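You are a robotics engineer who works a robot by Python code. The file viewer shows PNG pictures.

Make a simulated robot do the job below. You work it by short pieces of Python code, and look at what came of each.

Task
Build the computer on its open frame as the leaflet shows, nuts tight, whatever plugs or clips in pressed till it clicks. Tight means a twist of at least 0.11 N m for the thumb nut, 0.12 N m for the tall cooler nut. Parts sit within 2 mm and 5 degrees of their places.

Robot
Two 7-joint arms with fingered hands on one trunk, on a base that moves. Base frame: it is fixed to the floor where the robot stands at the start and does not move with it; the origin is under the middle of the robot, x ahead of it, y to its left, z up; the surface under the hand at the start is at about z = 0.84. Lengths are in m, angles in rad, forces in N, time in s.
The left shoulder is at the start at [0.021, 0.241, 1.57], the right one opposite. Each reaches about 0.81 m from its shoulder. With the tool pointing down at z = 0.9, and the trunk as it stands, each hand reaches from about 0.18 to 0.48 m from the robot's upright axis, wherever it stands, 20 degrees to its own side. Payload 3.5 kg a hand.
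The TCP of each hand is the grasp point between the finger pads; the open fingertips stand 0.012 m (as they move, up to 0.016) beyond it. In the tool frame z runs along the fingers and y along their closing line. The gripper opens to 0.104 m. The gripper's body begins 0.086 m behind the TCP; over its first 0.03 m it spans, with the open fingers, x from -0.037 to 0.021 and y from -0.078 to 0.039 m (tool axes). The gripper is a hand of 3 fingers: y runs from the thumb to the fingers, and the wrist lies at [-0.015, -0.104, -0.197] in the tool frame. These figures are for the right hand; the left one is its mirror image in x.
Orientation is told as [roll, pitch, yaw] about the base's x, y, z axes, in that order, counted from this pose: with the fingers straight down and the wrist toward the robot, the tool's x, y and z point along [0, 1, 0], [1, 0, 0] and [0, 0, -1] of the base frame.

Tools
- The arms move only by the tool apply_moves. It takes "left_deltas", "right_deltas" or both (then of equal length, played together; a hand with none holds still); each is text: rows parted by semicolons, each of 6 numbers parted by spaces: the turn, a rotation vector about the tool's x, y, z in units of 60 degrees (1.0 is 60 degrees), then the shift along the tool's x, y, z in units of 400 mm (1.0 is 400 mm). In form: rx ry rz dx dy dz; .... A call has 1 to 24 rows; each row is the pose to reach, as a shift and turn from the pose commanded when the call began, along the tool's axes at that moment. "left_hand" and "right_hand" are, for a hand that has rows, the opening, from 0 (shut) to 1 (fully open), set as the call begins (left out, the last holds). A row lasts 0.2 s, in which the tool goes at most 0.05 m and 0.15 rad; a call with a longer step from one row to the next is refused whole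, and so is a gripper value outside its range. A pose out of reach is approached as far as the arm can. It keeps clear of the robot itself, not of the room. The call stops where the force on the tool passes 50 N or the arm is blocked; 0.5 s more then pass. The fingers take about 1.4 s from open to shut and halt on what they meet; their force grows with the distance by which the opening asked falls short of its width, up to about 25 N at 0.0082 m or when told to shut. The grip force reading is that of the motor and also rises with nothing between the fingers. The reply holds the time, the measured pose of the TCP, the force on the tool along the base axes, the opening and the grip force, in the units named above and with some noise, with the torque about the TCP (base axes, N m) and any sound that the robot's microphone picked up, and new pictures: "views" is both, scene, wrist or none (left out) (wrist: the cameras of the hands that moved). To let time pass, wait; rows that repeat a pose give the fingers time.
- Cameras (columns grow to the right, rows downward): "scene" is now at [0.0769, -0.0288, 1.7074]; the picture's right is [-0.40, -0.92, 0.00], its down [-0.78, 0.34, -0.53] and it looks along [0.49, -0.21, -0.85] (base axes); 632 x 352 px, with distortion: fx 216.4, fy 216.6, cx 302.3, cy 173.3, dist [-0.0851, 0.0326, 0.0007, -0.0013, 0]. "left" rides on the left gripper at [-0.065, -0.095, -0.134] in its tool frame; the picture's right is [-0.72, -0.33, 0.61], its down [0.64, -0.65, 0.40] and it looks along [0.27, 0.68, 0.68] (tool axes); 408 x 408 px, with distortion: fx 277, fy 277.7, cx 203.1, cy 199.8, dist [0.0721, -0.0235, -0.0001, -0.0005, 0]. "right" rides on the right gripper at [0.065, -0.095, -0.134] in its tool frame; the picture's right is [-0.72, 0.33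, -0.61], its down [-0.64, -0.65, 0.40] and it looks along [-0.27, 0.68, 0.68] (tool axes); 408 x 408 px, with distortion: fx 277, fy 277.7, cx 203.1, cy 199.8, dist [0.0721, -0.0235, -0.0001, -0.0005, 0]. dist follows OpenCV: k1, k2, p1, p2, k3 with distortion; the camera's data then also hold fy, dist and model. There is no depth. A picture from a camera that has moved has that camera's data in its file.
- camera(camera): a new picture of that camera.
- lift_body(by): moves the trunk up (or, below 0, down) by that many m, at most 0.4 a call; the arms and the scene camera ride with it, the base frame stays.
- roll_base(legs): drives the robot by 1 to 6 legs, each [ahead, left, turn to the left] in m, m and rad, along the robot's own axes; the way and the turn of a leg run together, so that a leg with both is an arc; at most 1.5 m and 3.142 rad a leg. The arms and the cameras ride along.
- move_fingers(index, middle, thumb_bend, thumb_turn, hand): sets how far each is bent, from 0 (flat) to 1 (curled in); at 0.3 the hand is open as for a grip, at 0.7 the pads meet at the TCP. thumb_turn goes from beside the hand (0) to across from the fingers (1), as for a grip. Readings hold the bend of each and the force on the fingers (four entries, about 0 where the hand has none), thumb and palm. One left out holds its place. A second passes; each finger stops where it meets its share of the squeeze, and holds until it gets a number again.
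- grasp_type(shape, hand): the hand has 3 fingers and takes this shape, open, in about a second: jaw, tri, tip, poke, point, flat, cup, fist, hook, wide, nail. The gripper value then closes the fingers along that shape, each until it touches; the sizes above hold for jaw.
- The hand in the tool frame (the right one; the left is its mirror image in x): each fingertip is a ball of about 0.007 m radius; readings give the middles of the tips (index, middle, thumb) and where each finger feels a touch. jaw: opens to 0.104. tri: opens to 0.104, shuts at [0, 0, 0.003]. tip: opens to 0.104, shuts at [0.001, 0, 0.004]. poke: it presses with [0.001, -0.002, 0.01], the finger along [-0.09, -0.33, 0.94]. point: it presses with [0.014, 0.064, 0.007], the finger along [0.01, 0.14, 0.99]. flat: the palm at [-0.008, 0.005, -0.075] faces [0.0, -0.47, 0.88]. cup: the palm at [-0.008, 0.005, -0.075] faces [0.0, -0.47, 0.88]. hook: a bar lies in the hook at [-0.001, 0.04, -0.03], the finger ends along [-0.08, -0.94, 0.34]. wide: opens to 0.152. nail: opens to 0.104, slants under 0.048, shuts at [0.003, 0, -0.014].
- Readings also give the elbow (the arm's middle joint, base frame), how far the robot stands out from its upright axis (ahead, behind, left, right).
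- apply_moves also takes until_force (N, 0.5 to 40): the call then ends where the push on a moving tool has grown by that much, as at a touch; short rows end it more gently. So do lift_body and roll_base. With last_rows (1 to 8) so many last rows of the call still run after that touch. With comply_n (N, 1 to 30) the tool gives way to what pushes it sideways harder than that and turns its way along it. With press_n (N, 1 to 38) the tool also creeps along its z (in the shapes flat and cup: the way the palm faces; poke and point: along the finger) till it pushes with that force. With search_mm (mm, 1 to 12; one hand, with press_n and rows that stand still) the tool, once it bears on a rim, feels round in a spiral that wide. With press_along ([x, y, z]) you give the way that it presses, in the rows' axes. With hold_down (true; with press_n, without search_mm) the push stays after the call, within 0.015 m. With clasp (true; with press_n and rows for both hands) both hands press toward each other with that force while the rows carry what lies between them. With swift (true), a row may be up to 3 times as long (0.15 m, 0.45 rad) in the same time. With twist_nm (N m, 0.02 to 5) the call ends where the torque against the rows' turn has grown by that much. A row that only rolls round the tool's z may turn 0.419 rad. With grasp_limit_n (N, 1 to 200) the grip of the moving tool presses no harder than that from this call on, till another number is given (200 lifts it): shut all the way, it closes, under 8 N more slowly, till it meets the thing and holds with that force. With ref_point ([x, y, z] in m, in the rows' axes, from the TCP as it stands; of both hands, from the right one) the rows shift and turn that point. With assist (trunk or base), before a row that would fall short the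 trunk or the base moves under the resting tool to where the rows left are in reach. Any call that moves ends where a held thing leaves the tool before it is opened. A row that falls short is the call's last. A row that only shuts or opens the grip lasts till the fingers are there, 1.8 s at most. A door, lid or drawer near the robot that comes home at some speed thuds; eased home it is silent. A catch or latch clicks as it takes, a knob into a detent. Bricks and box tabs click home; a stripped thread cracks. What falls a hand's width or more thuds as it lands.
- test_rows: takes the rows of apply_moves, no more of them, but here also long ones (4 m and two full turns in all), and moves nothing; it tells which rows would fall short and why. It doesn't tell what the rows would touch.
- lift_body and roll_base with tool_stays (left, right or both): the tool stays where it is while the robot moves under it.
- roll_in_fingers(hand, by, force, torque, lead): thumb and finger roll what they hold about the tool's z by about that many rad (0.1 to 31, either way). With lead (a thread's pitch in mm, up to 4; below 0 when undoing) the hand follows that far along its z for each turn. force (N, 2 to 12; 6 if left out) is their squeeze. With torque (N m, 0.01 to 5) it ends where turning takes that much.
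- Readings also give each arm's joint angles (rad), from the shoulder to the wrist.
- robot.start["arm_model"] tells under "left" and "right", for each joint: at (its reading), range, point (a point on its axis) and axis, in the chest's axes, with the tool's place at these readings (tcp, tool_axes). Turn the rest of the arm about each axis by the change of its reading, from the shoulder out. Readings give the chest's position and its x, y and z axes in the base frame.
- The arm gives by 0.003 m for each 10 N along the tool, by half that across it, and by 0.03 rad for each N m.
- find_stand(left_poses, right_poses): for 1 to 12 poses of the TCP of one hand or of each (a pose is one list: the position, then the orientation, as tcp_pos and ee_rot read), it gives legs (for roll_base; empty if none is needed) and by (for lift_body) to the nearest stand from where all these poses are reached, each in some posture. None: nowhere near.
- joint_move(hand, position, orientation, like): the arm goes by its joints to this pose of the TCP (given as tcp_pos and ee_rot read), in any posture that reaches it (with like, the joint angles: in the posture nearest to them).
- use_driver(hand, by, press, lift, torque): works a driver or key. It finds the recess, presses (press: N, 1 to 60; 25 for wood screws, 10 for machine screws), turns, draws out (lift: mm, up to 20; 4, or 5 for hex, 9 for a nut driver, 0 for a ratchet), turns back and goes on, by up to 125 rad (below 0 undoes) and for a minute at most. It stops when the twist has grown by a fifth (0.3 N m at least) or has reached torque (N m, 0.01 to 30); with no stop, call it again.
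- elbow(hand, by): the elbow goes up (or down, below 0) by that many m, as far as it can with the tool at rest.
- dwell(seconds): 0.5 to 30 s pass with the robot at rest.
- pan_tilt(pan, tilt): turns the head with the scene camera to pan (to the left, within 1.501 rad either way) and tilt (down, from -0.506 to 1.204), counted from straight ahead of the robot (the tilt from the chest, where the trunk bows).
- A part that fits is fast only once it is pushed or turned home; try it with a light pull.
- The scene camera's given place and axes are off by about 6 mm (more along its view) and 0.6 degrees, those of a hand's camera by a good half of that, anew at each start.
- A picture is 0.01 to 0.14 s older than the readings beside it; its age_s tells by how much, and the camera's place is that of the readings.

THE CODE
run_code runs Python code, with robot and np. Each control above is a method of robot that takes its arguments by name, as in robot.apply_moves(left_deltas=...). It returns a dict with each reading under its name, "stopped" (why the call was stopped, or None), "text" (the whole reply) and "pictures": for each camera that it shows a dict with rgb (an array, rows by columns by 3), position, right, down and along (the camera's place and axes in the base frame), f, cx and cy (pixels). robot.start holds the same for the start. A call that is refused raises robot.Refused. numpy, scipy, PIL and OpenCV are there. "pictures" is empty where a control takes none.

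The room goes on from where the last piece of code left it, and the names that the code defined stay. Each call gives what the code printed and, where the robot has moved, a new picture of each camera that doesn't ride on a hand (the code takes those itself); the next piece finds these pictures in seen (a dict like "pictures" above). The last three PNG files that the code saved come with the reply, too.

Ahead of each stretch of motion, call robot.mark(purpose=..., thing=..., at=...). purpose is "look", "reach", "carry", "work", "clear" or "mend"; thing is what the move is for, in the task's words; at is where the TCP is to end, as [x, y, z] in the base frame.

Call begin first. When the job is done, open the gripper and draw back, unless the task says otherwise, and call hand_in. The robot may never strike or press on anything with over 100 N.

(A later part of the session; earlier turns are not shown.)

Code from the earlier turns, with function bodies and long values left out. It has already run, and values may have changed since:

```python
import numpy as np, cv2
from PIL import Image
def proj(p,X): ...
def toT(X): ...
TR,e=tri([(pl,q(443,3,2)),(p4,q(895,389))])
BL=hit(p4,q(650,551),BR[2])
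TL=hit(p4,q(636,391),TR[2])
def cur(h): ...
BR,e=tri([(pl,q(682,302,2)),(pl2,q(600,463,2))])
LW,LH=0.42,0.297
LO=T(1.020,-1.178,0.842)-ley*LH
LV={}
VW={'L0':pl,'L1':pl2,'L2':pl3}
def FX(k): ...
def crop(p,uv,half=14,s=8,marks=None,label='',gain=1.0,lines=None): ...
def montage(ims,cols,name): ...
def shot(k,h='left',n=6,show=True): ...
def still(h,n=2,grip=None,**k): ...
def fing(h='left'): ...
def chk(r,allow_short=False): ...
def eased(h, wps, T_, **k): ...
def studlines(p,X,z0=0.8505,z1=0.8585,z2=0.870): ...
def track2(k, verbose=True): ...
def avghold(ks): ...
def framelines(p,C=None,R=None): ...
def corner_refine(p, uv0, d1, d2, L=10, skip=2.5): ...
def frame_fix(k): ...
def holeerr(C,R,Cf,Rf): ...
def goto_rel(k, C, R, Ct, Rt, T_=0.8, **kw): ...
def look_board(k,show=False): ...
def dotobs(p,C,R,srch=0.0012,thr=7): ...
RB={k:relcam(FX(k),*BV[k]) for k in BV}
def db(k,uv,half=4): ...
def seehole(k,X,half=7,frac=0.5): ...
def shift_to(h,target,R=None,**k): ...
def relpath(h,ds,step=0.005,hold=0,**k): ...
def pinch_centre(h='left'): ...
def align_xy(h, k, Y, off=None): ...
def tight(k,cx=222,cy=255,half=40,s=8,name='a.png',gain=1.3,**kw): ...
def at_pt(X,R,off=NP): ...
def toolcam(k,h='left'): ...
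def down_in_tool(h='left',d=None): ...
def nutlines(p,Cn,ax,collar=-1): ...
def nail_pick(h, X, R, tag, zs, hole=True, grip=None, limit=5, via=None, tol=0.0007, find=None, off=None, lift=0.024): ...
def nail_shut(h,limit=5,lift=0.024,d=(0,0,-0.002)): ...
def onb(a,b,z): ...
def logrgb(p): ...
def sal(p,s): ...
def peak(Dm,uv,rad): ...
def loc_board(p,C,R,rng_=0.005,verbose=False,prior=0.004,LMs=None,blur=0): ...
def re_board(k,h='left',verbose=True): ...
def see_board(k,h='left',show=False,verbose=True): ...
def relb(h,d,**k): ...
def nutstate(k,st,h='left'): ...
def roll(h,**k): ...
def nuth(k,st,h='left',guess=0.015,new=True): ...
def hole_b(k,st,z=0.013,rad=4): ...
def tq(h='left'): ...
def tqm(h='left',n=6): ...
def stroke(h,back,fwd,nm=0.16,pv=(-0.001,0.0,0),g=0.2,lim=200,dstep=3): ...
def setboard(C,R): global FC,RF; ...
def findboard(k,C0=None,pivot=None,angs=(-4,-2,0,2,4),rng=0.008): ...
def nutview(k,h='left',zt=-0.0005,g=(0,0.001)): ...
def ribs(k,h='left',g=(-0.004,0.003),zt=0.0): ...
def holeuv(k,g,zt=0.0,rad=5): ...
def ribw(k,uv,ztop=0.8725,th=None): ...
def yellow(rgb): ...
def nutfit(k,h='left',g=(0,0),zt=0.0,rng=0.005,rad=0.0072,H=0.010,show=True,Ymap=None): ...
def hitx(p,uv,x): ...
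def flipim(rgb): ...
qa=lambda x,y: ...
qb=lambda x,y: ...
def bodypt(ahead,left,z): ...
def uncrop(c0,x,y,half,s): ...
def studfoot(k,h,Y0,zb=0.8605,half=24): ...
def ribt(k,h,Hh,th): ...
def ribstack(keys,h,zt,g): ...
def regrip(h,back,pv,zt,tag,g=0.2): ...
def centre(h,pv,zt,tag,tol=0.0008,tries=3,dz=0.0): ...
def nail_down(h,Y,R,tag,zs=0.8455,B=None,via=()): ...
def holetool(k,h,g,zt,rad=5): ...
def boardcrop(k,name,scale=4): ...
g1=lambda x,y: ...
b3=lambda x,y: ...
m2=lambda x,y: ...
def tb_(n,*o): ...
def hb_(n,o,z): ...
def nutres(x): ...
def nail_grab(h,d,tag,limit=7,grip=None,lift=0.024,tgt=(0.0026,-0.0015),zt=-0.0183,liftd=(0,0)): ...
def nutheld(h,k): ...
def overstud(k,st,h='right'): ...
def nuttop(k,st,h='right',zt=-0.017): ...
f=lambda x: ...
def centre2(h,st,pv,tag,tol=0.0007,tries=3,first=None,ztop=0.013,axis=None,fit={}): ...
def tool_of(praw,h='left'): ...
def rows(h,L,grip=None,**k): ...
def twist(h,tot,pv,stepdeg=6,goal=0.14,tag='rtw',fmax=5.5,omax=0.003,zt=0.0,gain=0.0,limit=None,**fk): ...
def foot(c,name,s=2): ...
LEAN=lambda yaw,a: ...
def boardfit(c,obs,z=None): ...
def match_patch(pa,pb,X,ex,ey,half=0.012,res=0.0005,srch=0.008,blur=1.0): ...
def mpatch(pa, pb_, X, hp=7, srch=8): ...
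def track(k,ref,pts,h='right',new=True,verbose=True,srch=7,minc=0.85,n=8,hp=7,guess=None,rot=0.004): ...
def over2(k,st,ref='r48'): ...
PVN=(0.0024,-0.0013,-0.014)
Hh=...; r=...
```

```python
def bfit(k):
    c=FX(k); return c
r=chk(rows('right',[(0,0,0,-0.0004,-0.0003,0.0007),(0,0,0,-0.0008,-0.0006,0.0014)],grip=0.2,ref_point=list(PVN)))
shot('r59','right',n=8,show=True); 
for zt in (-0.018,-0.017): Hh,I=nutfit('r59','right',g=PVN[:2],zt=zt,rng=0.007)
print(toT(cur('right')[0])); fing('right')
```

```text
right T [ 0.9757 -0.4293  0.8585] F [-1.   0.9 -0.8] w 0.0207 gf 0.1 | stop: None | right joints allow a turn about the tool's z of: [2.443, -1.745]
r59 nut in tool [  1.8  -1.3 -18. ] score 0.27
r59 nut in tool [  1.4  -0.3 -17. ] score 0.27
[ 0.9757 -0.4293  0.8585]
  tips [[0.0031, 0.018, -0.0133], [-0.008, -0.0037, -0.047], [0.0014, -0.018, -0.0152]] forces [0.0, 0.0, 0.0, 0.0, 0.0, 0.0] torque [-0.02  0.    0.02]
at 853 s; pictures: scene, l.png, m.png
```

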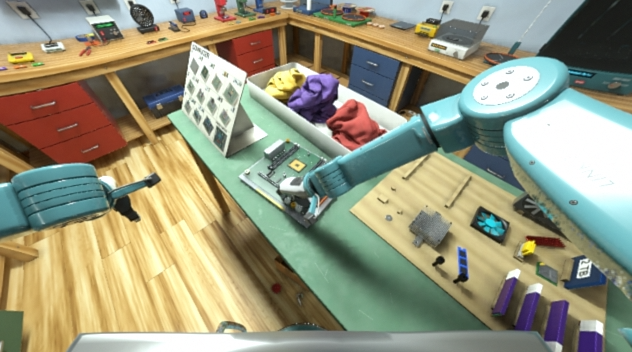

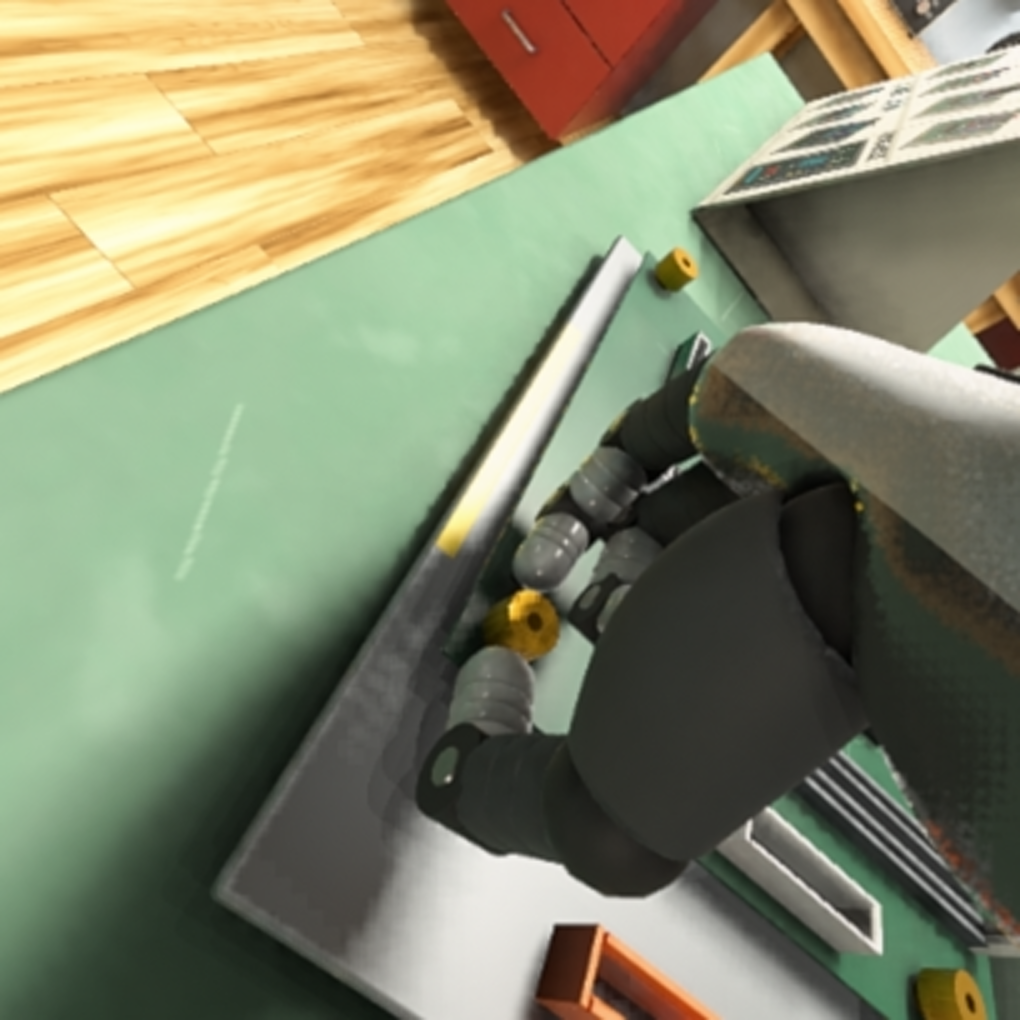

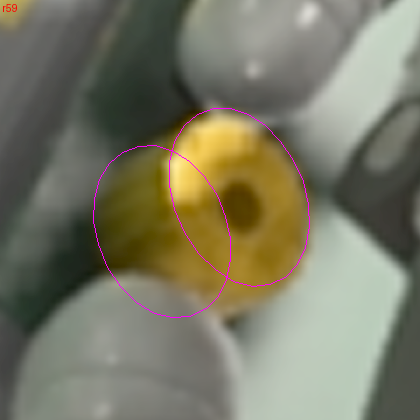

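```python
r=chk(still('right',5,grip=0.0,grasp_limit_n=14)); fing('right')
L=twist('right',18,PVN,zt=-0.018,tag='rtw',goal=0.15)
```

```text
right T [ 0.9745 -0.4291  0.8593] F [ 2.  -1.3 -0.1] w 0.0101 gf 13.8 | stop: None | right joints allow a turn about the tool's z of: [2.443, -1.745]
  tips [[0.003, 0.012, -0.0135], [-0.0085, -0.0024, -0.058], [0.0025, -0.0138, -0.0156]] forces [12.4, 0.0, 0.0, 0.0, 10.1, 0.0] torque [-0.04 -0.03  0.02]
rtw0 nut in tool [  3.2  -3.5 -18. ] score 0.23
   deg 6 tq -0.078 [-0.06 -0.02 -0.07] F [2.2 2.2 0.1] [13.0, 0.0, 0.0, 0.1, 11.2, 0.0] [  3.   12.  -13.5] [  1.9 -12.8 -15.9] nut [ 2.6 -3.3] off -0.2 []
   deg 12 tq -0.048 [-0.03 -0.03 -0.04] F [ 2.3  1.8 -1.8] [13.6, 0.0, 0.1, 0.0, 12.8, 0.0] [  3.   12.  -13.5] [  1.5 -13.3 -16.2] nut [ 2.4 -3.3] off -0.1 []
   deg 18 tq -0.040 [-0.03 -0.04 -0.03] F [ 3.3  2.2 -0.5] [13.2, 0.0, 0.0, 0.0, 10.9, 0.0] [  3.   12.  -13.5] [  1.5 -13.3 -16.2] nut [ 2.8 -3.5] off -0.5 []
at 857 s; pictures: scene
```

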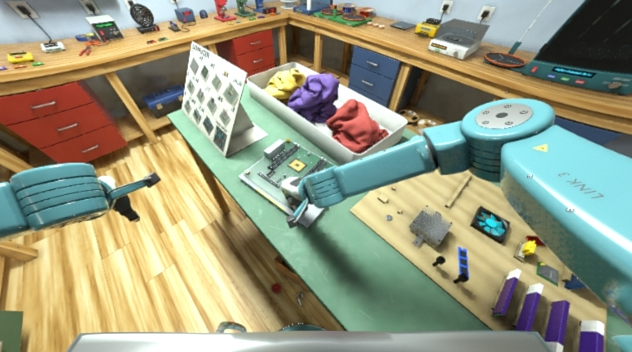

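```python
L=twist('right',48,PVN,zt=-0.018,tag='rtx',goal=0.15,limit=20)
```

```text
rtx0 nut in tool [  2.8  -3.5 -18. ] score 0.24
   deg 6 tq -0.057 [-0.   -0.06 -0.05] F [ 2.9  1.3 -0.3] [16.7, 0.0, 0.0, 0.1, 15.5, 0.0] [  3.6  11.1 -12.2] [  1.5 -13.3 -16.2] nut [ 3.  -3.7] off -0.5 []
   deg 12 tq -0.095 [ 0.01 -0.03 -0.09] F [ 1.2  1.2 -2.6] [18.2, 0.1, 0.0, 0.0, 16.9, 0.1] [  3.3  10.9 -13.8] [  1.5 -13.3 -16.2] nut [ 3.2 -3.7] off -0.8 []
   deg 18 tq -0.139 [-0.02  0.05 -0.13] F [ 2.   2.8 -2. ] [19.3, 0.1, 0.0, 0.0, 17.1, 0.0] [  4.5  10.1 -14.3] [ -0.1 -12.4 -15.5] nut [ 2.8 -3.5] off -0.5 []
   deg 24 tq -0.107 [-0.03  0.02 -0.1 ] F [ 1.5  2.2 -0.2] [17.3, 0.1, 0.0, 0.0, 15.2, 0.1] [  4.5  10.1 -14.3] [  0.3 -13.6 -16.5] nut [ 2.8 -3.5] off -0.4 []
   deg 30 tq -0.131 [-0.01  0.   -0.12] F [ 1.5  3.9 -1.5] [19.7, 0.1, 0.0, 0.1, 16.8, 0.1] [  1.5  11.2 -13.1] [  2.6 -12.7 -16.1] nut [ 3.4 -3.1] off -1.2 []
   deg 36 tq -0.148 [-0.04  0.07 -0.14] F [ 1.3  2.8 -1.1] [19.1, 0.1, 0.0, 0.0, 17.8, 0.0] [  3.5  10.7 -13.2] [  2.6 -12.7 -16.1] nut [ 3.8 -3.3] off -1.1 []
   deg 42 tq -0.175 [-0.09  0.03 -0.17] F [-0.5  2.2 -1.2] [19.5, 0.0, 0.1, 0.0, 18.4, 0.0] [  3.5  10.7 -13.2] [  2.6 -12.7 -16.1] nut [ 4.  -3.3] off -1.3 []
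at 863 s; pictures: scene
```

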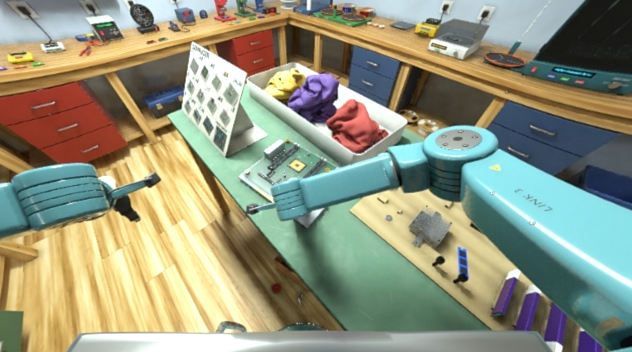

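```python
t=tqm('right',4); shot('r60','right',n=6)
print([k for k in VW if k.startswith('r') and len(k)<=3])
```

```text
torque tool [-0.027  0.044 -0.138] sd [0.009 0.032 0.019] F tool [-1.1  2.8 -0.6] t 863.7
['r0', 'r1', 'r2', 'r3', 'r4', 'r5', 'r6', 'r7', 'r8', 'r9', 'r10', 'r11', 'r12', 'r13', 'r14', 'r15', 'r16', 'r17', 'r18', 'r19', 'r20', 'r21', 'r22', 'r23', 'r24', 'r25', 'r26', 'r27', 'r28', 'r29', 'r30', 'r31', 'r32', 'r33', 'r34', 'r35', 'r36', 'r37', 'r38', 'r39', 'r40', 'r41', 'r42', 'r43', 'r44', 'r45', 'r46', 'r47', 'r48', 'r49', 'r50', 'r51', 'r52', 'r53', 'r54', 'r55', 'r56', 'r57', 'r58', 'r59', 'r60']
at 864 s; pictures: scene, l.png
```

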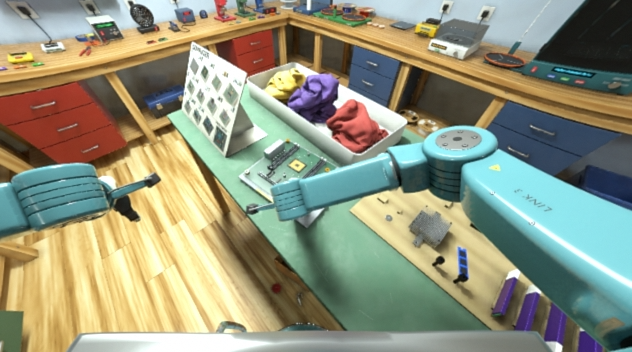

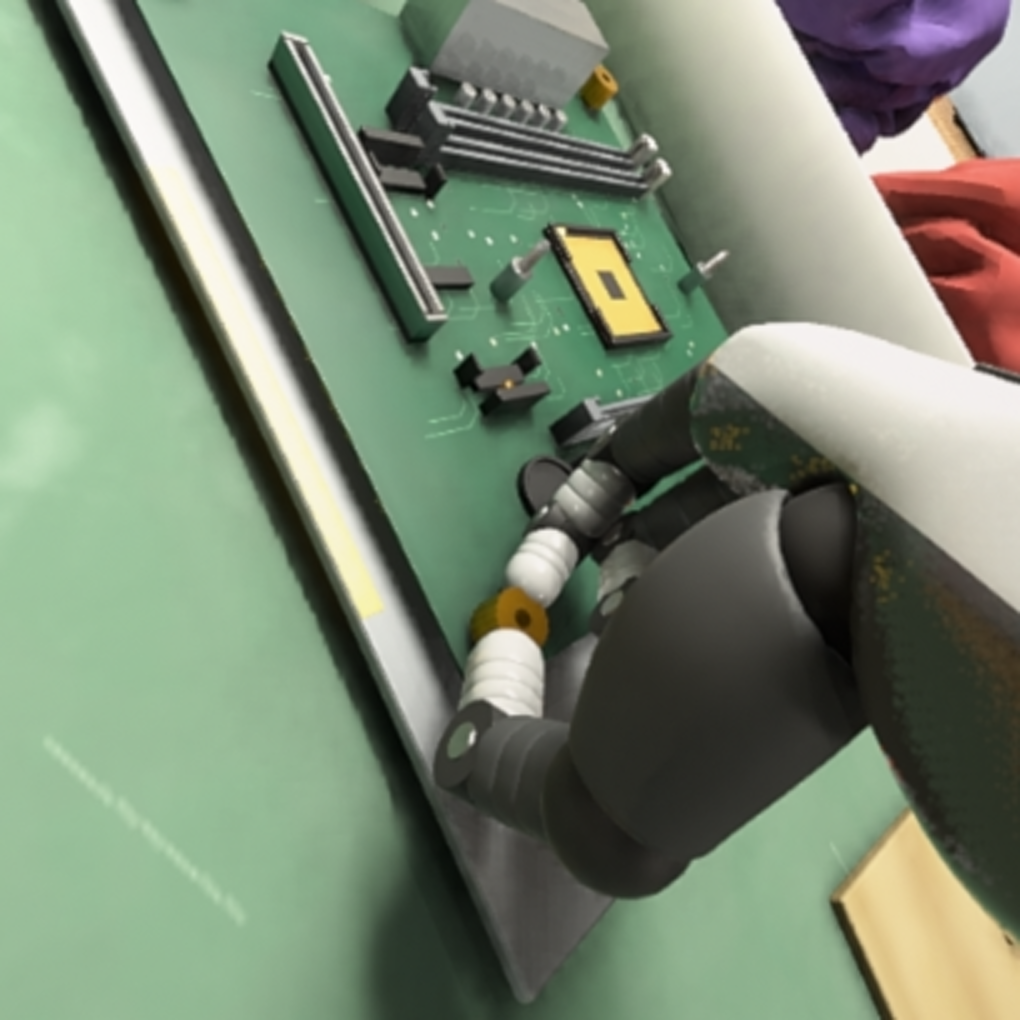

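```python
L=twist('right',6,PVN,zt=-0.018,tag='rty',goal=0.17,gain=0.5); t=tqm('right',4)
```

```text
rty0 nut in tool [  4.4  -3.5 -18. ] score 0.23
   deg 6 tq -0.194 [-0.03  0.05 -0.19] F [ 0.2  1.7 -1.4] [19.7, 0.0, 0.0, 0.1, 19.1, 0.0] [  3.4  11.9 -13.1] [  1.1 -12.7 -15.3] nut [ 4.  -3.5] off -1.7 []
torque tool [-0.024  0.064 -0.158] sd [0.024 0.033 0.025] F tool [-1.3  3.  -1.1] t 865.6
at 866 s; pictures: scene
```

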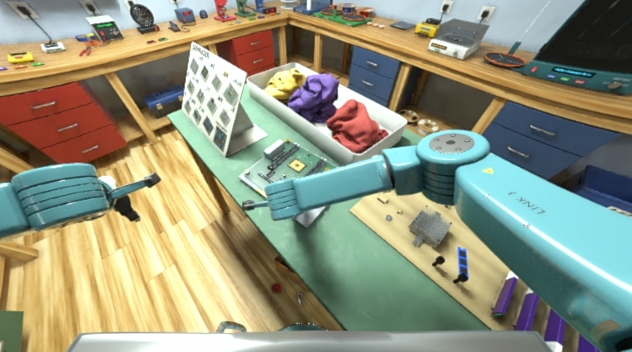

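```python
print(type(LV), LO,LW,LH, type(TL),TL,TR,BL,BR)
for k in ['L0','L1','L2','R0','R1','R2','R3','R4','Lp']:
    c=VW[k]; print(k,toT(c['position']).round(3),c['rgb'].shape)
montage([Image.fromarray(VW[k]['rgb']) for k in ['L0','L1','L2','R0','R1','R2','R3','R4']],4,'m.png')
```

```text
<class 'dict'> [ 0.4316 -1.4022  1.1009] 0.42 0.297 <class 'numpy.ndarray'> [ 0.3799 -1.3911  1.0845] [ 0.5259 -0.9783  1.0845] [ 0.5427 -1.44    0.8458] [ 0.709  -1.0541  0.8413]
L0 [ 1.329 -0.855  1.283] (408, 408, 3)
L1 [ 1.255 -0.714  1.283] (408, 408, 3)
L2 [ 1.309 -1.314  1.216] (408, 408, 3)
R0 [ 1.104 -0.79   1.057] (408, 408, 3)
R1 [ 1.106 -0.998  1.045] (408, 408, 3)
R2 [ 1.131 -1.086  1.003] (408, 408, 3)
R3 [ 1.168 -0.987  0.949] (408, 408, 3)
R4 [ 1.166 -0.792  0.95 ] (408, 408, 3)
Lp [ 1.234 -0.609  1.117] (408, 408, 3)
at 866 s; pictures: m.png
```

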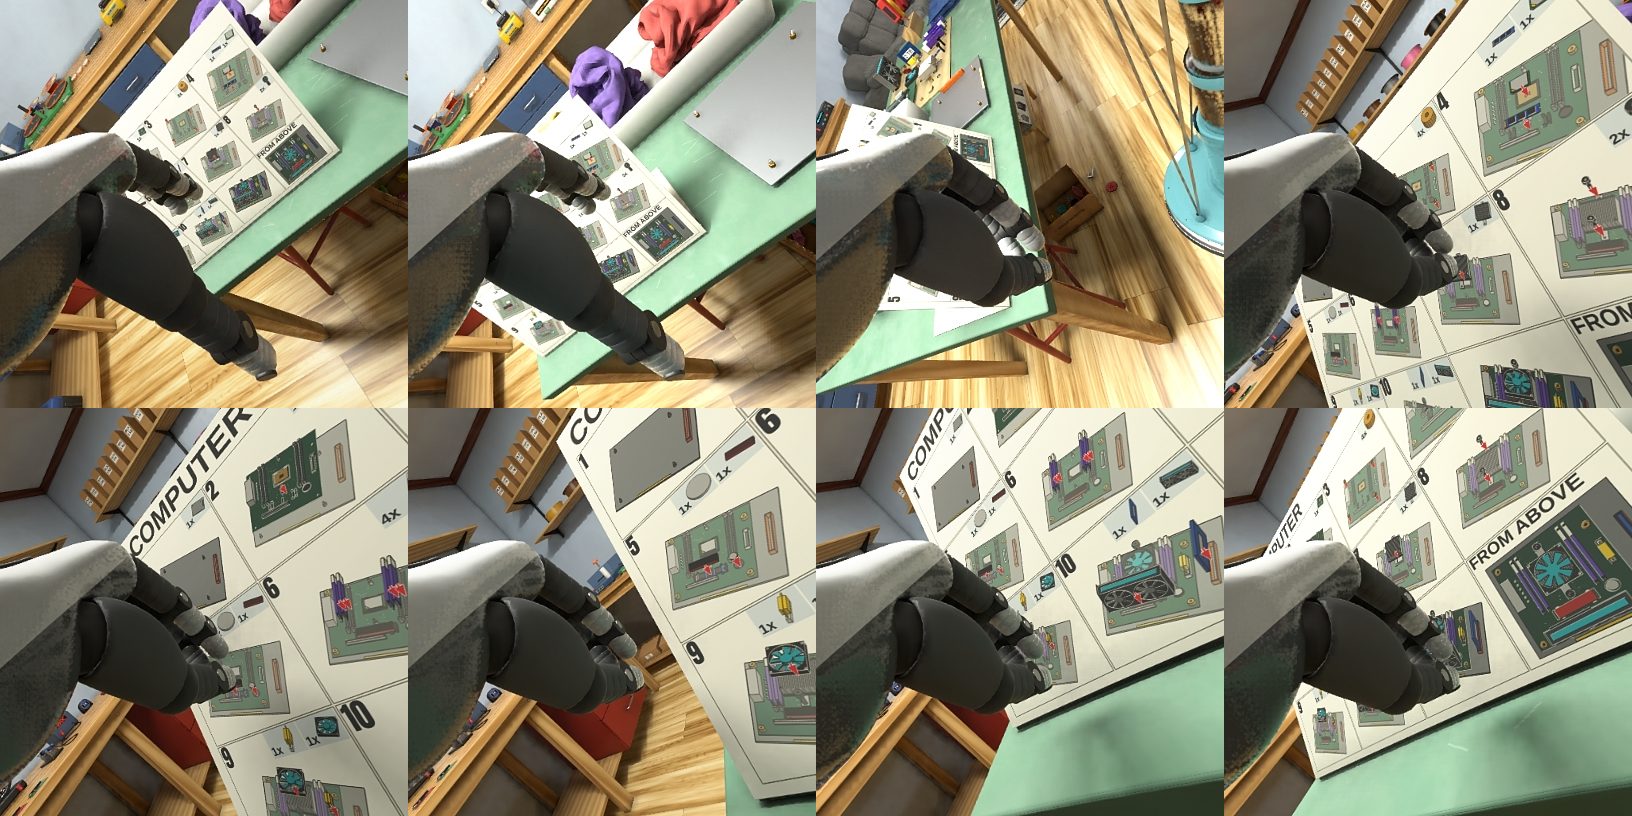

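```python
def zoomrot(k,uv,half,s,ang):
    im=VW[k]['rgb']; M=cv2.getRotationMatrix2D(tuple(map(float,uv)),ang,s); M[:,2]+=np.array([half*s,half*s])-np.array(uv)
    return Image.fromarray(cv2.warpAffine(im,M,(int(2*half*s),int(2*half*s)),flags=cv2.INTER_LANCZOS4))
montage([zoomrot('R0',(322,95),90,5.5,-33),zoomrot('R2',(320,145),90,5.5,-28)],2,'a.png')
montage([zoomrot('R4',(342,160),90,5.5,-33),zoomrot('R3',(345,165),90,5.5,-25)],2,'b.png')
```

```text
at 866 s; pictures: a.png, b.png
```

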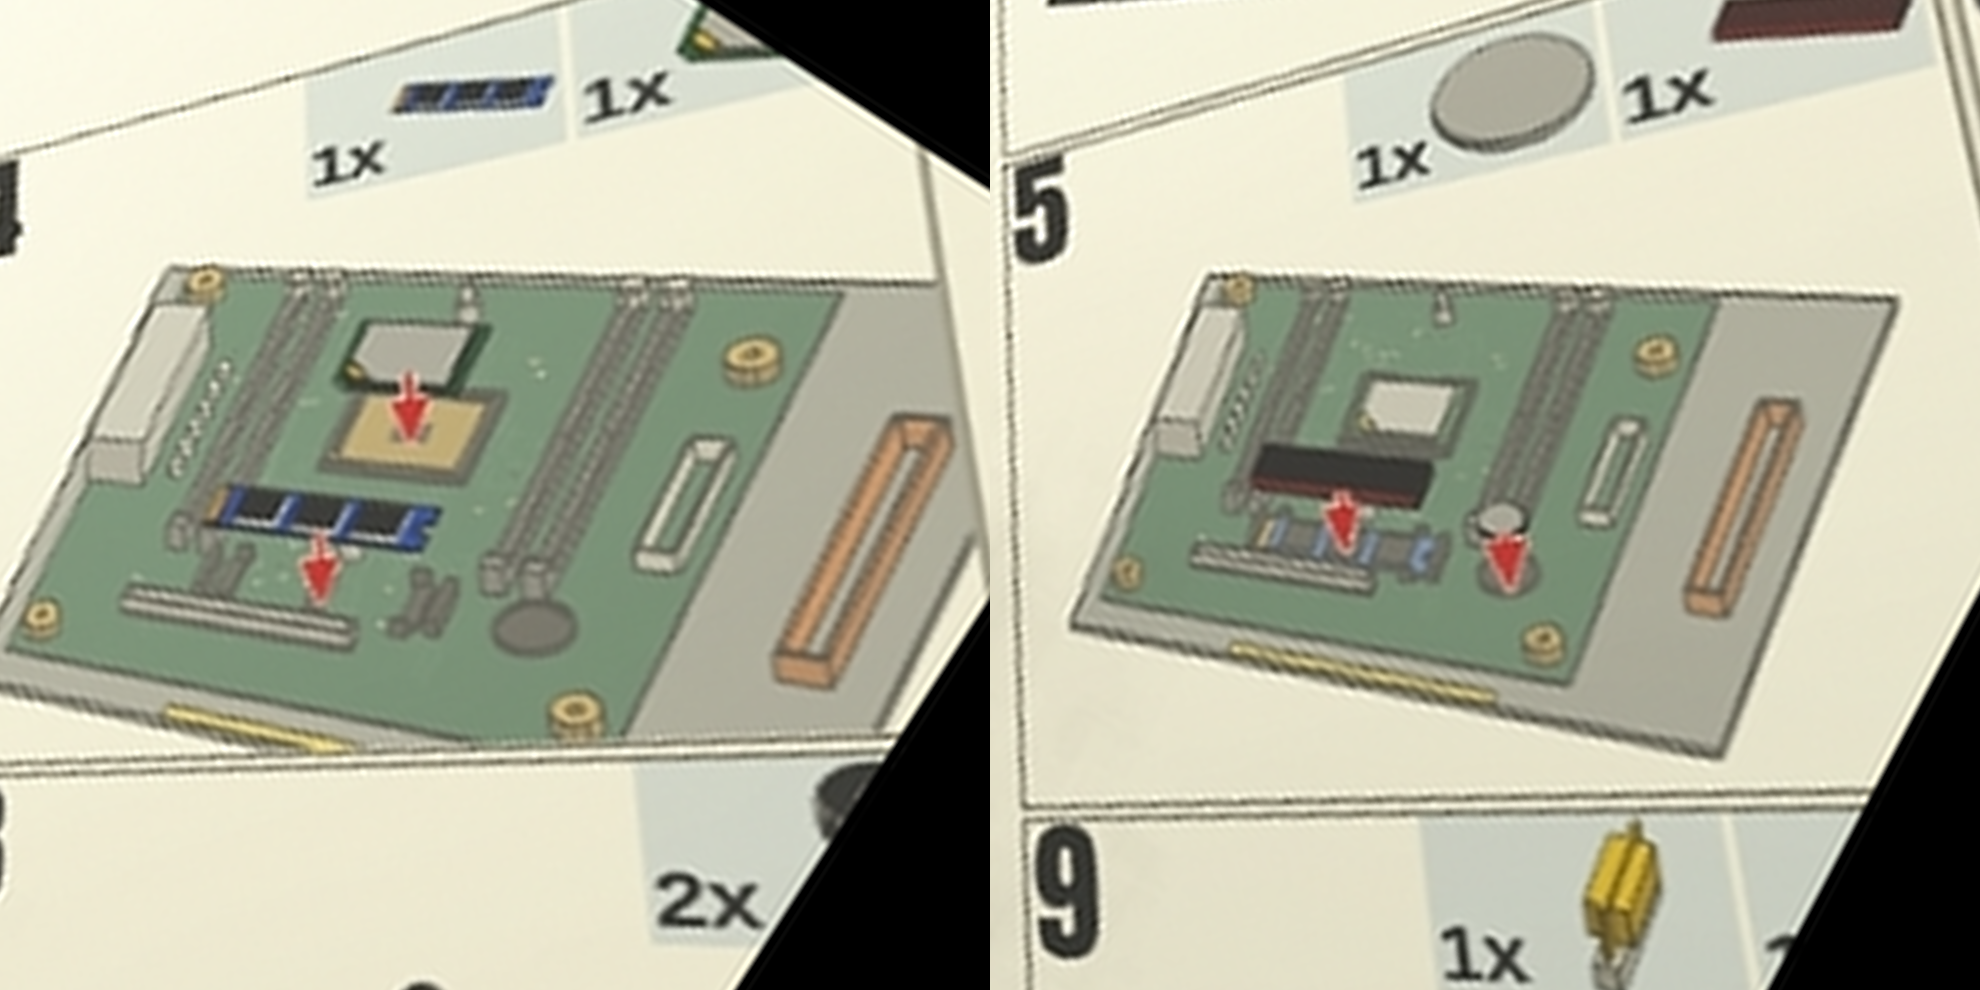

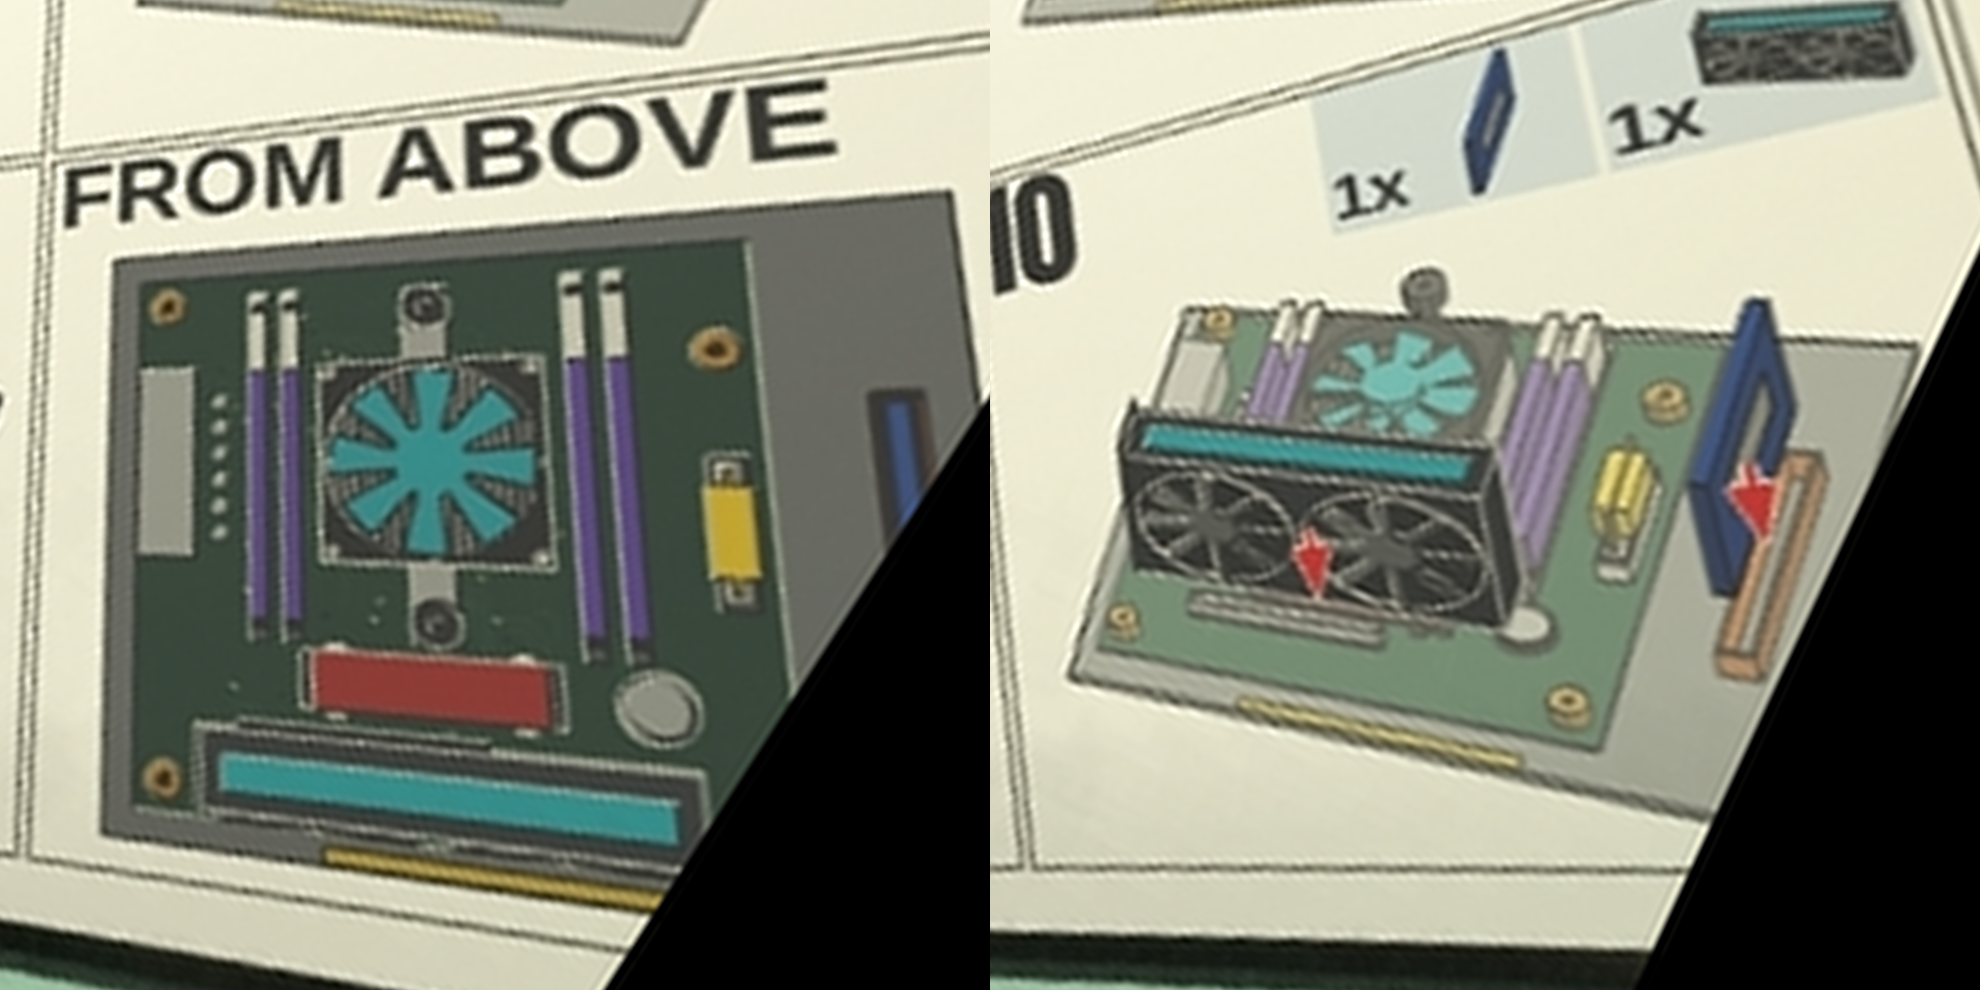

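```python
shot('r61','right',n=10,show=False)
pb,tb,Rtb,o=re_board('r61','right'); print(tb,len(o))
print(list(RB.keys()))
ims=[]
for k in ['r61','r18','r19','r27','r39','r40','r48']:
    if k not in RB: continue
    p=RB[k]; print(k,p['position'].round(3))
    ims.append(crop(p,proj(p,np.array([0.054,0.0,0.003])),70,5,gain=1.5,label=k))
montage(ims,3,'m.png')
```

```text
board: shift [ 2.8 -3.6  2.7] turn [ 0.74  0.49 -0.05] n 15/33 rms 0.32
[ 0.0949  0.101  -0.0042] 15
['B1', 'B2', 'B3', 'M1', 'M2', 'B9', 'B10', 'B11', 'B14', 'B16', 'G1', 'S1', 'S2', 'S3', 'S4', 'S5', 'S6', 'N1a', 'N1b', 'N1c', 'N1d', 'N1g', 'N1h', 'N1i', 'N1s', 'N1j', 'N1m', 'N1p', 'N1r', 'N1v', 'r5', 'r18', 'r22', 'r23', 'r24', 'r25', 'r26', 'r27', 'r28', 'r29', 'r30', 'r31', 'rtw0', 'rtw1', 'r32', 'r33', 'r35', 'r36', 'r37', 'r38', 'r39', 'r40', 'r47', 'r48', 'r49', 'r50', 'r51', 'r52', 'r53', 'r54', 'r61']
r61 [0.205 0.084 0.125]
r18 [-0.014  0.19   0.151]
r27 [-0.02   0.197  0.163]
r39 [0.045 0.131 0.114]
r40 [0.041 0.14  0.137]
r48 [0.092 0.182 0.137]
at 866 s; pictures: none, as the robot has not moved
```

```python
import os; print(os.getcwd(), len(ims), ims[0].size); montage(ims,3,'a.png')
```

```text
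/workdir/runs/start0 6 (700, 700)
at 866 s; pictures: none, as the robot has not moved
```

```python
for f in ['a.png','b.png','m.png','.shown','.new']:
    print(f,os.path.getmtime(f),os.path.getsize(f))
print(open('.shown').read()[:500] if os.path.isfile('.shown') else os.listdir('.shown'))
```

```text
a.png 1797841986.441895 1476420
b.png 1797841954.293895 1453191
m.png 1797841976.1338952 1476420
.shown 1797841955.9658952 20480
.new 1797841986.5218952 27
['229_1.jpg', '228_0.jpg', '195_0.png', '001_0.png', '149_0.jpg', '212_0.jpg', '155_2.png', '184_0.png', '121_0.jpg', '024_1.png', '192_0.png', '219_0.jpg', '036_0.jpg', '012_1.jpg', '031_0.png', '177_0.jpg', '248_0.jpg', '120_0.jpg', '135_0.png', '185_0.png', '103_0.png', '168_1.png', '214_0.png', '182_0.jpg', '077_0.jpg', '101_0.jpg', '033_1.jpg', '045_0.png', '002_0.png', '016_1.png', '121_0.png', '080_0.jpg', '112_0.png', '018_0.png', '221_0.png', '133_0.jpg', '083_0.png', '071_0.png', '165_1.png', '009_2.png', '099_0.png', '098_0.png', '052_0.png', '168_0.png', '114_0.png', '168_0.jpg', '002_1.jpg', '036_0.png', '220_0.png', '238_1.png', '091_0.jpg', '065_0.jpg', '196_0.png', '193_0.png', '030_0.png', '082_1.png', '202_0.png', '026_0.png', '034_0.png', '077_1.jpg', '118_0.png', '199_0.jpg', '009_0.jpg', '009_1.png', '092_0.jpg', '165_1.jpg', '017_1.jpg', '217_0.jpg', '012_0.png', '222_2.png', '201_0.jpg', '150_0.png', '147_0.jpg', '208_0.jpg', '158_0.jpg', '167_0.jpg', '081_0.jpg', '132_0.jpg', '108_0.png', '217_0.png', '009_1.jpg', '187_0.jpg', '132_0.png', '072_0.png', '012_1.png', '226_0.png', '016_2.jpg', '116_0.jpg', '074_0.png', '033_0.png', '027_0.png', '115_0.png', '179_0.png', '001_2.jpg', '231_0.jpg', '096_0.jpg', '015_1.jpg', '127_0.jpg', '245_0.png', '210_0.png', '187_2.jpg', '109_0.png', '156_0.png',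 '227_0.jpg', '139_0.png', '252_0.png', '085_0.jpg', '143_0.png', '098_0.jpg', '024_0.png', '042_0.jpg', '187_2.png', '150_1.jpg', '030_1.jpg', '001_1.png', '076_0.png', '200_0.png', '005_0.jpg', '199_0.png', '125_0.png', '242_0.jpg', '104_0.jpg', '078_1.png', '163_0.png', '193_0.jpg', '089_0.jpg', '074_1.jpg', '222_2.jpg', '071_0.jpg', '251_0.png', '052_0.jpg', '106_0.png', '082_1.jpg', '218_0.jpg', '230_0.png', '165_0.png', '034_1.jpg', '075_0.png', '210_0.jpg', '207_0.png', '066_0.png', '176_0.png', '020_0.jpg', '213_0.png', '204_0.png', '152_0.png', '243_0.jpg', '131_0.jpg', '049_0.jpg', '236_0.png', '236_0.jpg', '194_0.jpg', '086_1.jpg', '151_0.png', '047_1.jpg', '042_0.png', '252_1.jpg', '104_0.png', '054_0.jpg', '172_0.png', '073_0.jpg', '170_0.jpg', '087_0.jpg', '144_0.jpg', '206_0.png', '170_0.png', '097_0.jpg', '095_0.jpg', '008_0.jpg', '070_0.jpg', '206_0.jpg', '222_1.png', '245_0.jpg', '016_0.png', '175_0.png', '190_0.png', '107_0.jpg', '192_0.jpg', '107_0.png', '180_0.jpg', '030_0.jpg', '133_0.png', '172_0.jpg', '076_0.jpg', '068_0.jpg', '248_0.png', '045_0.jpg', '189_1.png', '213_0.jpg', '158_0.png', '141_0.jpg', '201_0.png', '163_0.jpg', '097_0.png', '033_0.jpg', '078_1.jpg', '244_0.jpg', '239_0.jpg', '244_0.png', '100_0.png', '157_0.png', '151_0.jpg', '043_0.jpg', '220_0.jpg', '227_0.png', '087_0.png', '037_0.png', '100_0.jpg', '002_0.jpg', '086_1.png', '208_0.png', '033_1.png', '069_0.jpg', '165_0.jpg', '030_1.png', '015_0.jpg', '141_0.png', '184_0.jpg', '222_0.png', '252_1.png', '018_0.jpg', '150_0.jpg', '031_0.jpg', '229_0.jpg', '225_0.png', '016_2.png', '209_0.jpg', '017_0.jpg', '159_0.png', '077_0.png', '093_0.png', '080_1.jpg', '015_1.png', '064_0.jpg', '175_0.jpg', '110_0.png', '203_0.png', '222_1.jpg', '190_0.jpg', '123_0.png', '229_0.png', '096_0.png',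 '106_0.jpg', '082_0.png', '179_0.jpg', '205_0.png', '215_0.png', '192_1.png', '166_0.png', '135_0.jpg', '062_0.png', '089_0.png', '078_0.jpg', '155_0.jpg', '200_0.jpg', '243_0.png', '146_0.jpg', '087_1.jpg', '153_0.png', '119_0.png', '144_0.png', '009_2.jpg', '196_0.jpg', '202_0.jpg', '080_1.png', '026_1.jpg', '218_0.png', '230_0.jpg', '185_0.jpg', '143_0.jpg', '103_0.jpg', '189_1.jpg', '015_0.png', '101_0.png', '024_1.jpg', '236_1.jpg', '010_0.jpg', '225_0.jpg', '116_0.png', '043_0.png', '084_0.jpg', '016_0.jpg', '239_0.png', '221_0.jpg', '115_0.jpg', '189_0.jpg', '104_1.png', '194_0.png', '114_0.jpg', '016_1.jpg', '176_0.jpg', '187_0.png', '069_0.png', '054_0.png', '056_0.jpg', '146_0.png', '017_0.png', '232_0.jpg', '183_0.jpg', '001_1.jpg', '222_0.jpg', '181_0.png', '068_0.png', '168_1.jpg', '081_0.png', '090_0.png', '037_0.jpg', '127_0.png', '209_0.png', '153_0.jpg', '212_0.png', '155_1.jpg', '066_0.jpg', '216_0.jpg', '214_0.jpg', '056_0.png', '020_0.png', '112_0.jpg', '057_0.jpg', '159_0.jpg', '074_1.png', '123_0.jpg', '173_0.jpg', '070_0.png', '062_0.jpg', '085_0.png', '084_0.png', '199_1.jpg', '198_0.jpg', '191_0.jpg', '252_0.jpg', '199_1.png', '019_0.jpg', '017_1.png', '034_1.png', '065_0.png', '216_0.png', '238_0.png', '241_0.png', '149_0.png', '057_0.png', '238_1.jpg', '088_0.jpg', '143_1.jpg', '159_1.jpg', '241_0.jpg', '211_0.png', '074_0.jpg', '104_1.jpg', '034_0.jpg', '150_1.png', '224_0.png', '093_0.jpg', '203_0.jpg', '169_0.jpg', '207_0.jpg', '180_0.png', '140_0.png', '136_0.jpg', '047_0.png', '251_0.jpg', '226_0.jpg', '019_0.png', '189_0.png', '205_0.jpg', '228_0.png', '128_0.jpg', '181_0.jpg', '002_1.png', '131_0.png', '005_0.png', '060_0.png', '155_1.png', '001_0.jpg', '215_0.jpg', '171_0.png', '072_0.jpg', '224_0.jpg', '073_0.png', '166_0.jpg', '177_0.png',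 '140_0.jpg', '060_0.jpg', '187_1.png', '041_0.png', '232_0.png', '090_0.jpg', '152_0.jpg', '047_1.png', '198_0.png', '027_0.jpg', '064_0.png', '009_0.png', '049_0.png', '191_0.png', '139_0.jpg', '159_1.png', '245_1.png', '099_0.jpg', '108_0.jpg', '169_0.png', '087_1.png', '238_0.jpg', '086_0.png', '075_0.jpg', '245_1.jpg', '095_0.png', '008_0.png', '182_0.png', '174_0.jpg', '136_0.png', '120_0.png', '204_0.jpg', '012_0.jpg', '026_1.png', '026_0.jpg', '156_0.jpg', '109_0.jpg', '171_0.jpg', '125_0.jpg', '197_0.png', '195_0.jpg', '088_0.png', '219_0.png', '001_2.png', '086_0.jpg', '197_0.jpg', '082_0.jpg', '077_1.png', '147_0.png', '157_0.jpg', '024_0.jpg', '092_0.png', '041_0.jpg', '010_0.png', '078_0.png', '231_0.png', '143_1.png', '229_1.png', '155_2.jpg', '242_0.png', '080_0.png', '118_0.jpg', '211_0.jpg', '236_1.png', '083_0.jpg', '183_0.png', '174_0.png', '091_0.png', '155_0.png', '110_0.jpg', '167_0.png', '187_1.jpg', '192_1.jpg', '128_0.png', '173_0.png', '119_0.jpg', '047_0.jpg']
at 866 s; pictures: none, as the robot has not moved
```

View /workdir/runs/start0/a.png

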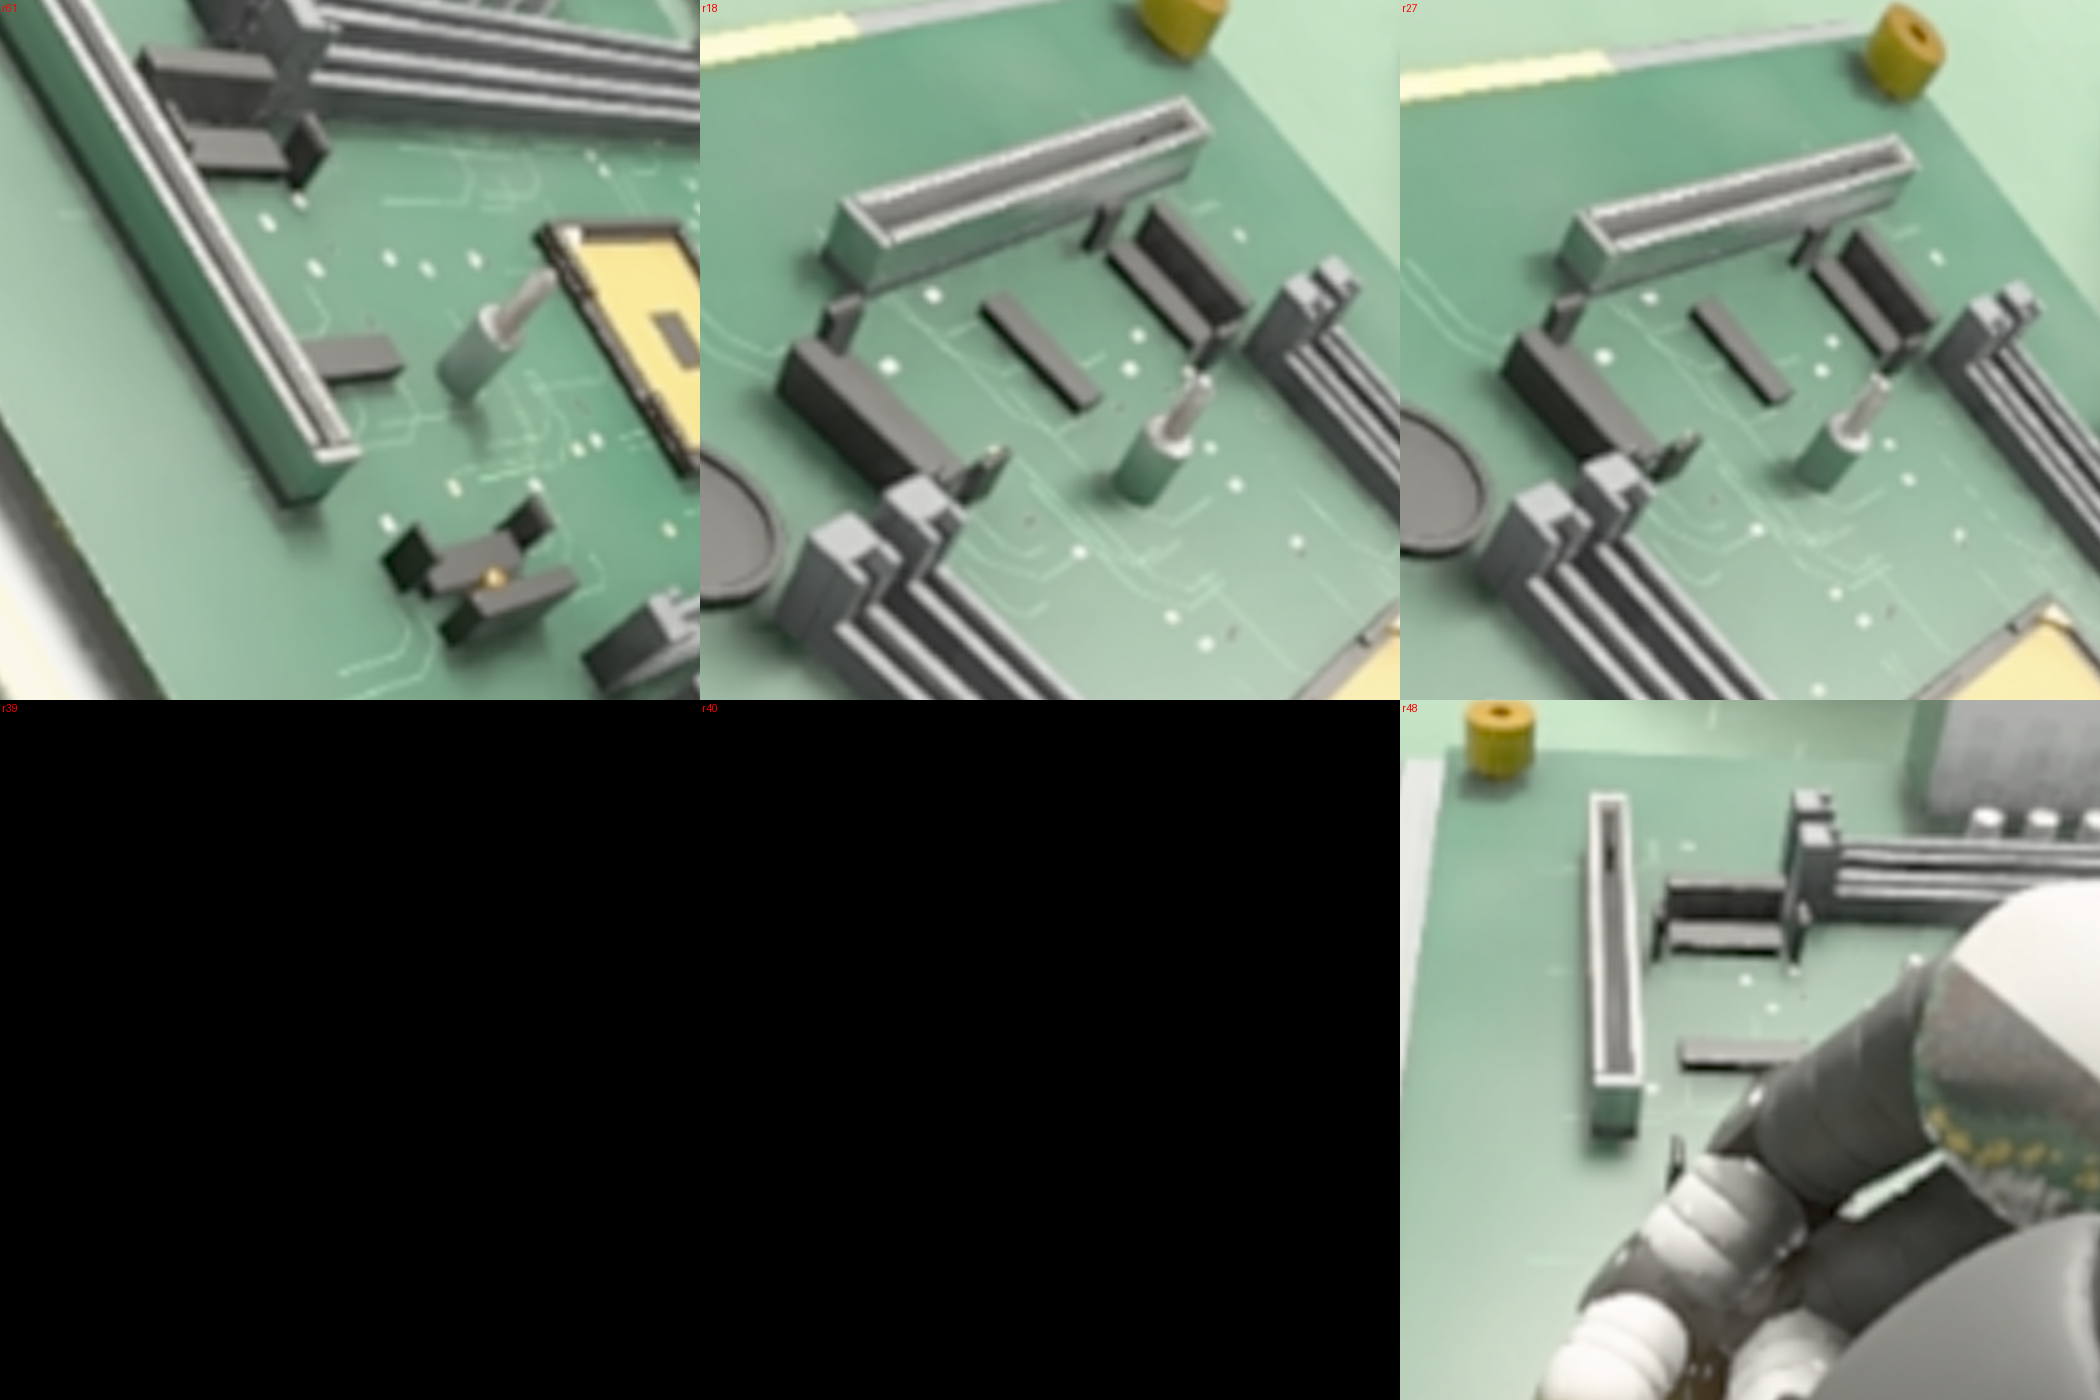

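```python
def box(a0,a1,b0,b1,z0,z1,toponly=False):
    P=np.array([[a0,b0,z1],[a1,b0,z1],[a1,b1,z1],[a0,b1,z1],[a0,b0,z1]])
    L=[P]
    if not toponly:
        for p in P[:4]: L.append(np.array([p,[p[0],p[1],z0]]))
    return L
def ov(p,Ls,ctr,half,s,label='',gain=1.5):
    return crop(p,proj(p,np.array(ctr)),half,s,gain=gain,label=label,lines=[proj(p,L) for L in Ls])
def seat(ac=0.0545,bc=0.0,h=0.007,hw=0.0113,hl=0.0405,hr=0.0025):
    L=[]
    for sg in (-1,1):
        L+=box(ac-0.011,ac+0.011,bc+sg*hl,bc+sg*(hl+0.003),0,h,True)
        for s2 in (-1,1): L+=box(ac+s2*hw,ac+s2*(hw+0.0015),bc+sg*0.029,bc+sg*0.035,0,h,True)
        L+=box(ac-0.010,ac+0.010,bc+sg*0.029,bc+sg*0.035,0,hr,True)
    L+=box(ac-0.010,ac+0.010,bc-0.003,bc+0.003,0,hr,True)
    return L
ims=[]
for k in ['r61','r18','r48','M2']:
    for b in (-0.036,0.036): ims.append(ov(RB[k],seat(),[0.0545,b,0.004],30,8,k))
montage(ims[0::2]+ims[1::2],4,'a.png')
```

```text
at 866 s; pictures: a.png
```

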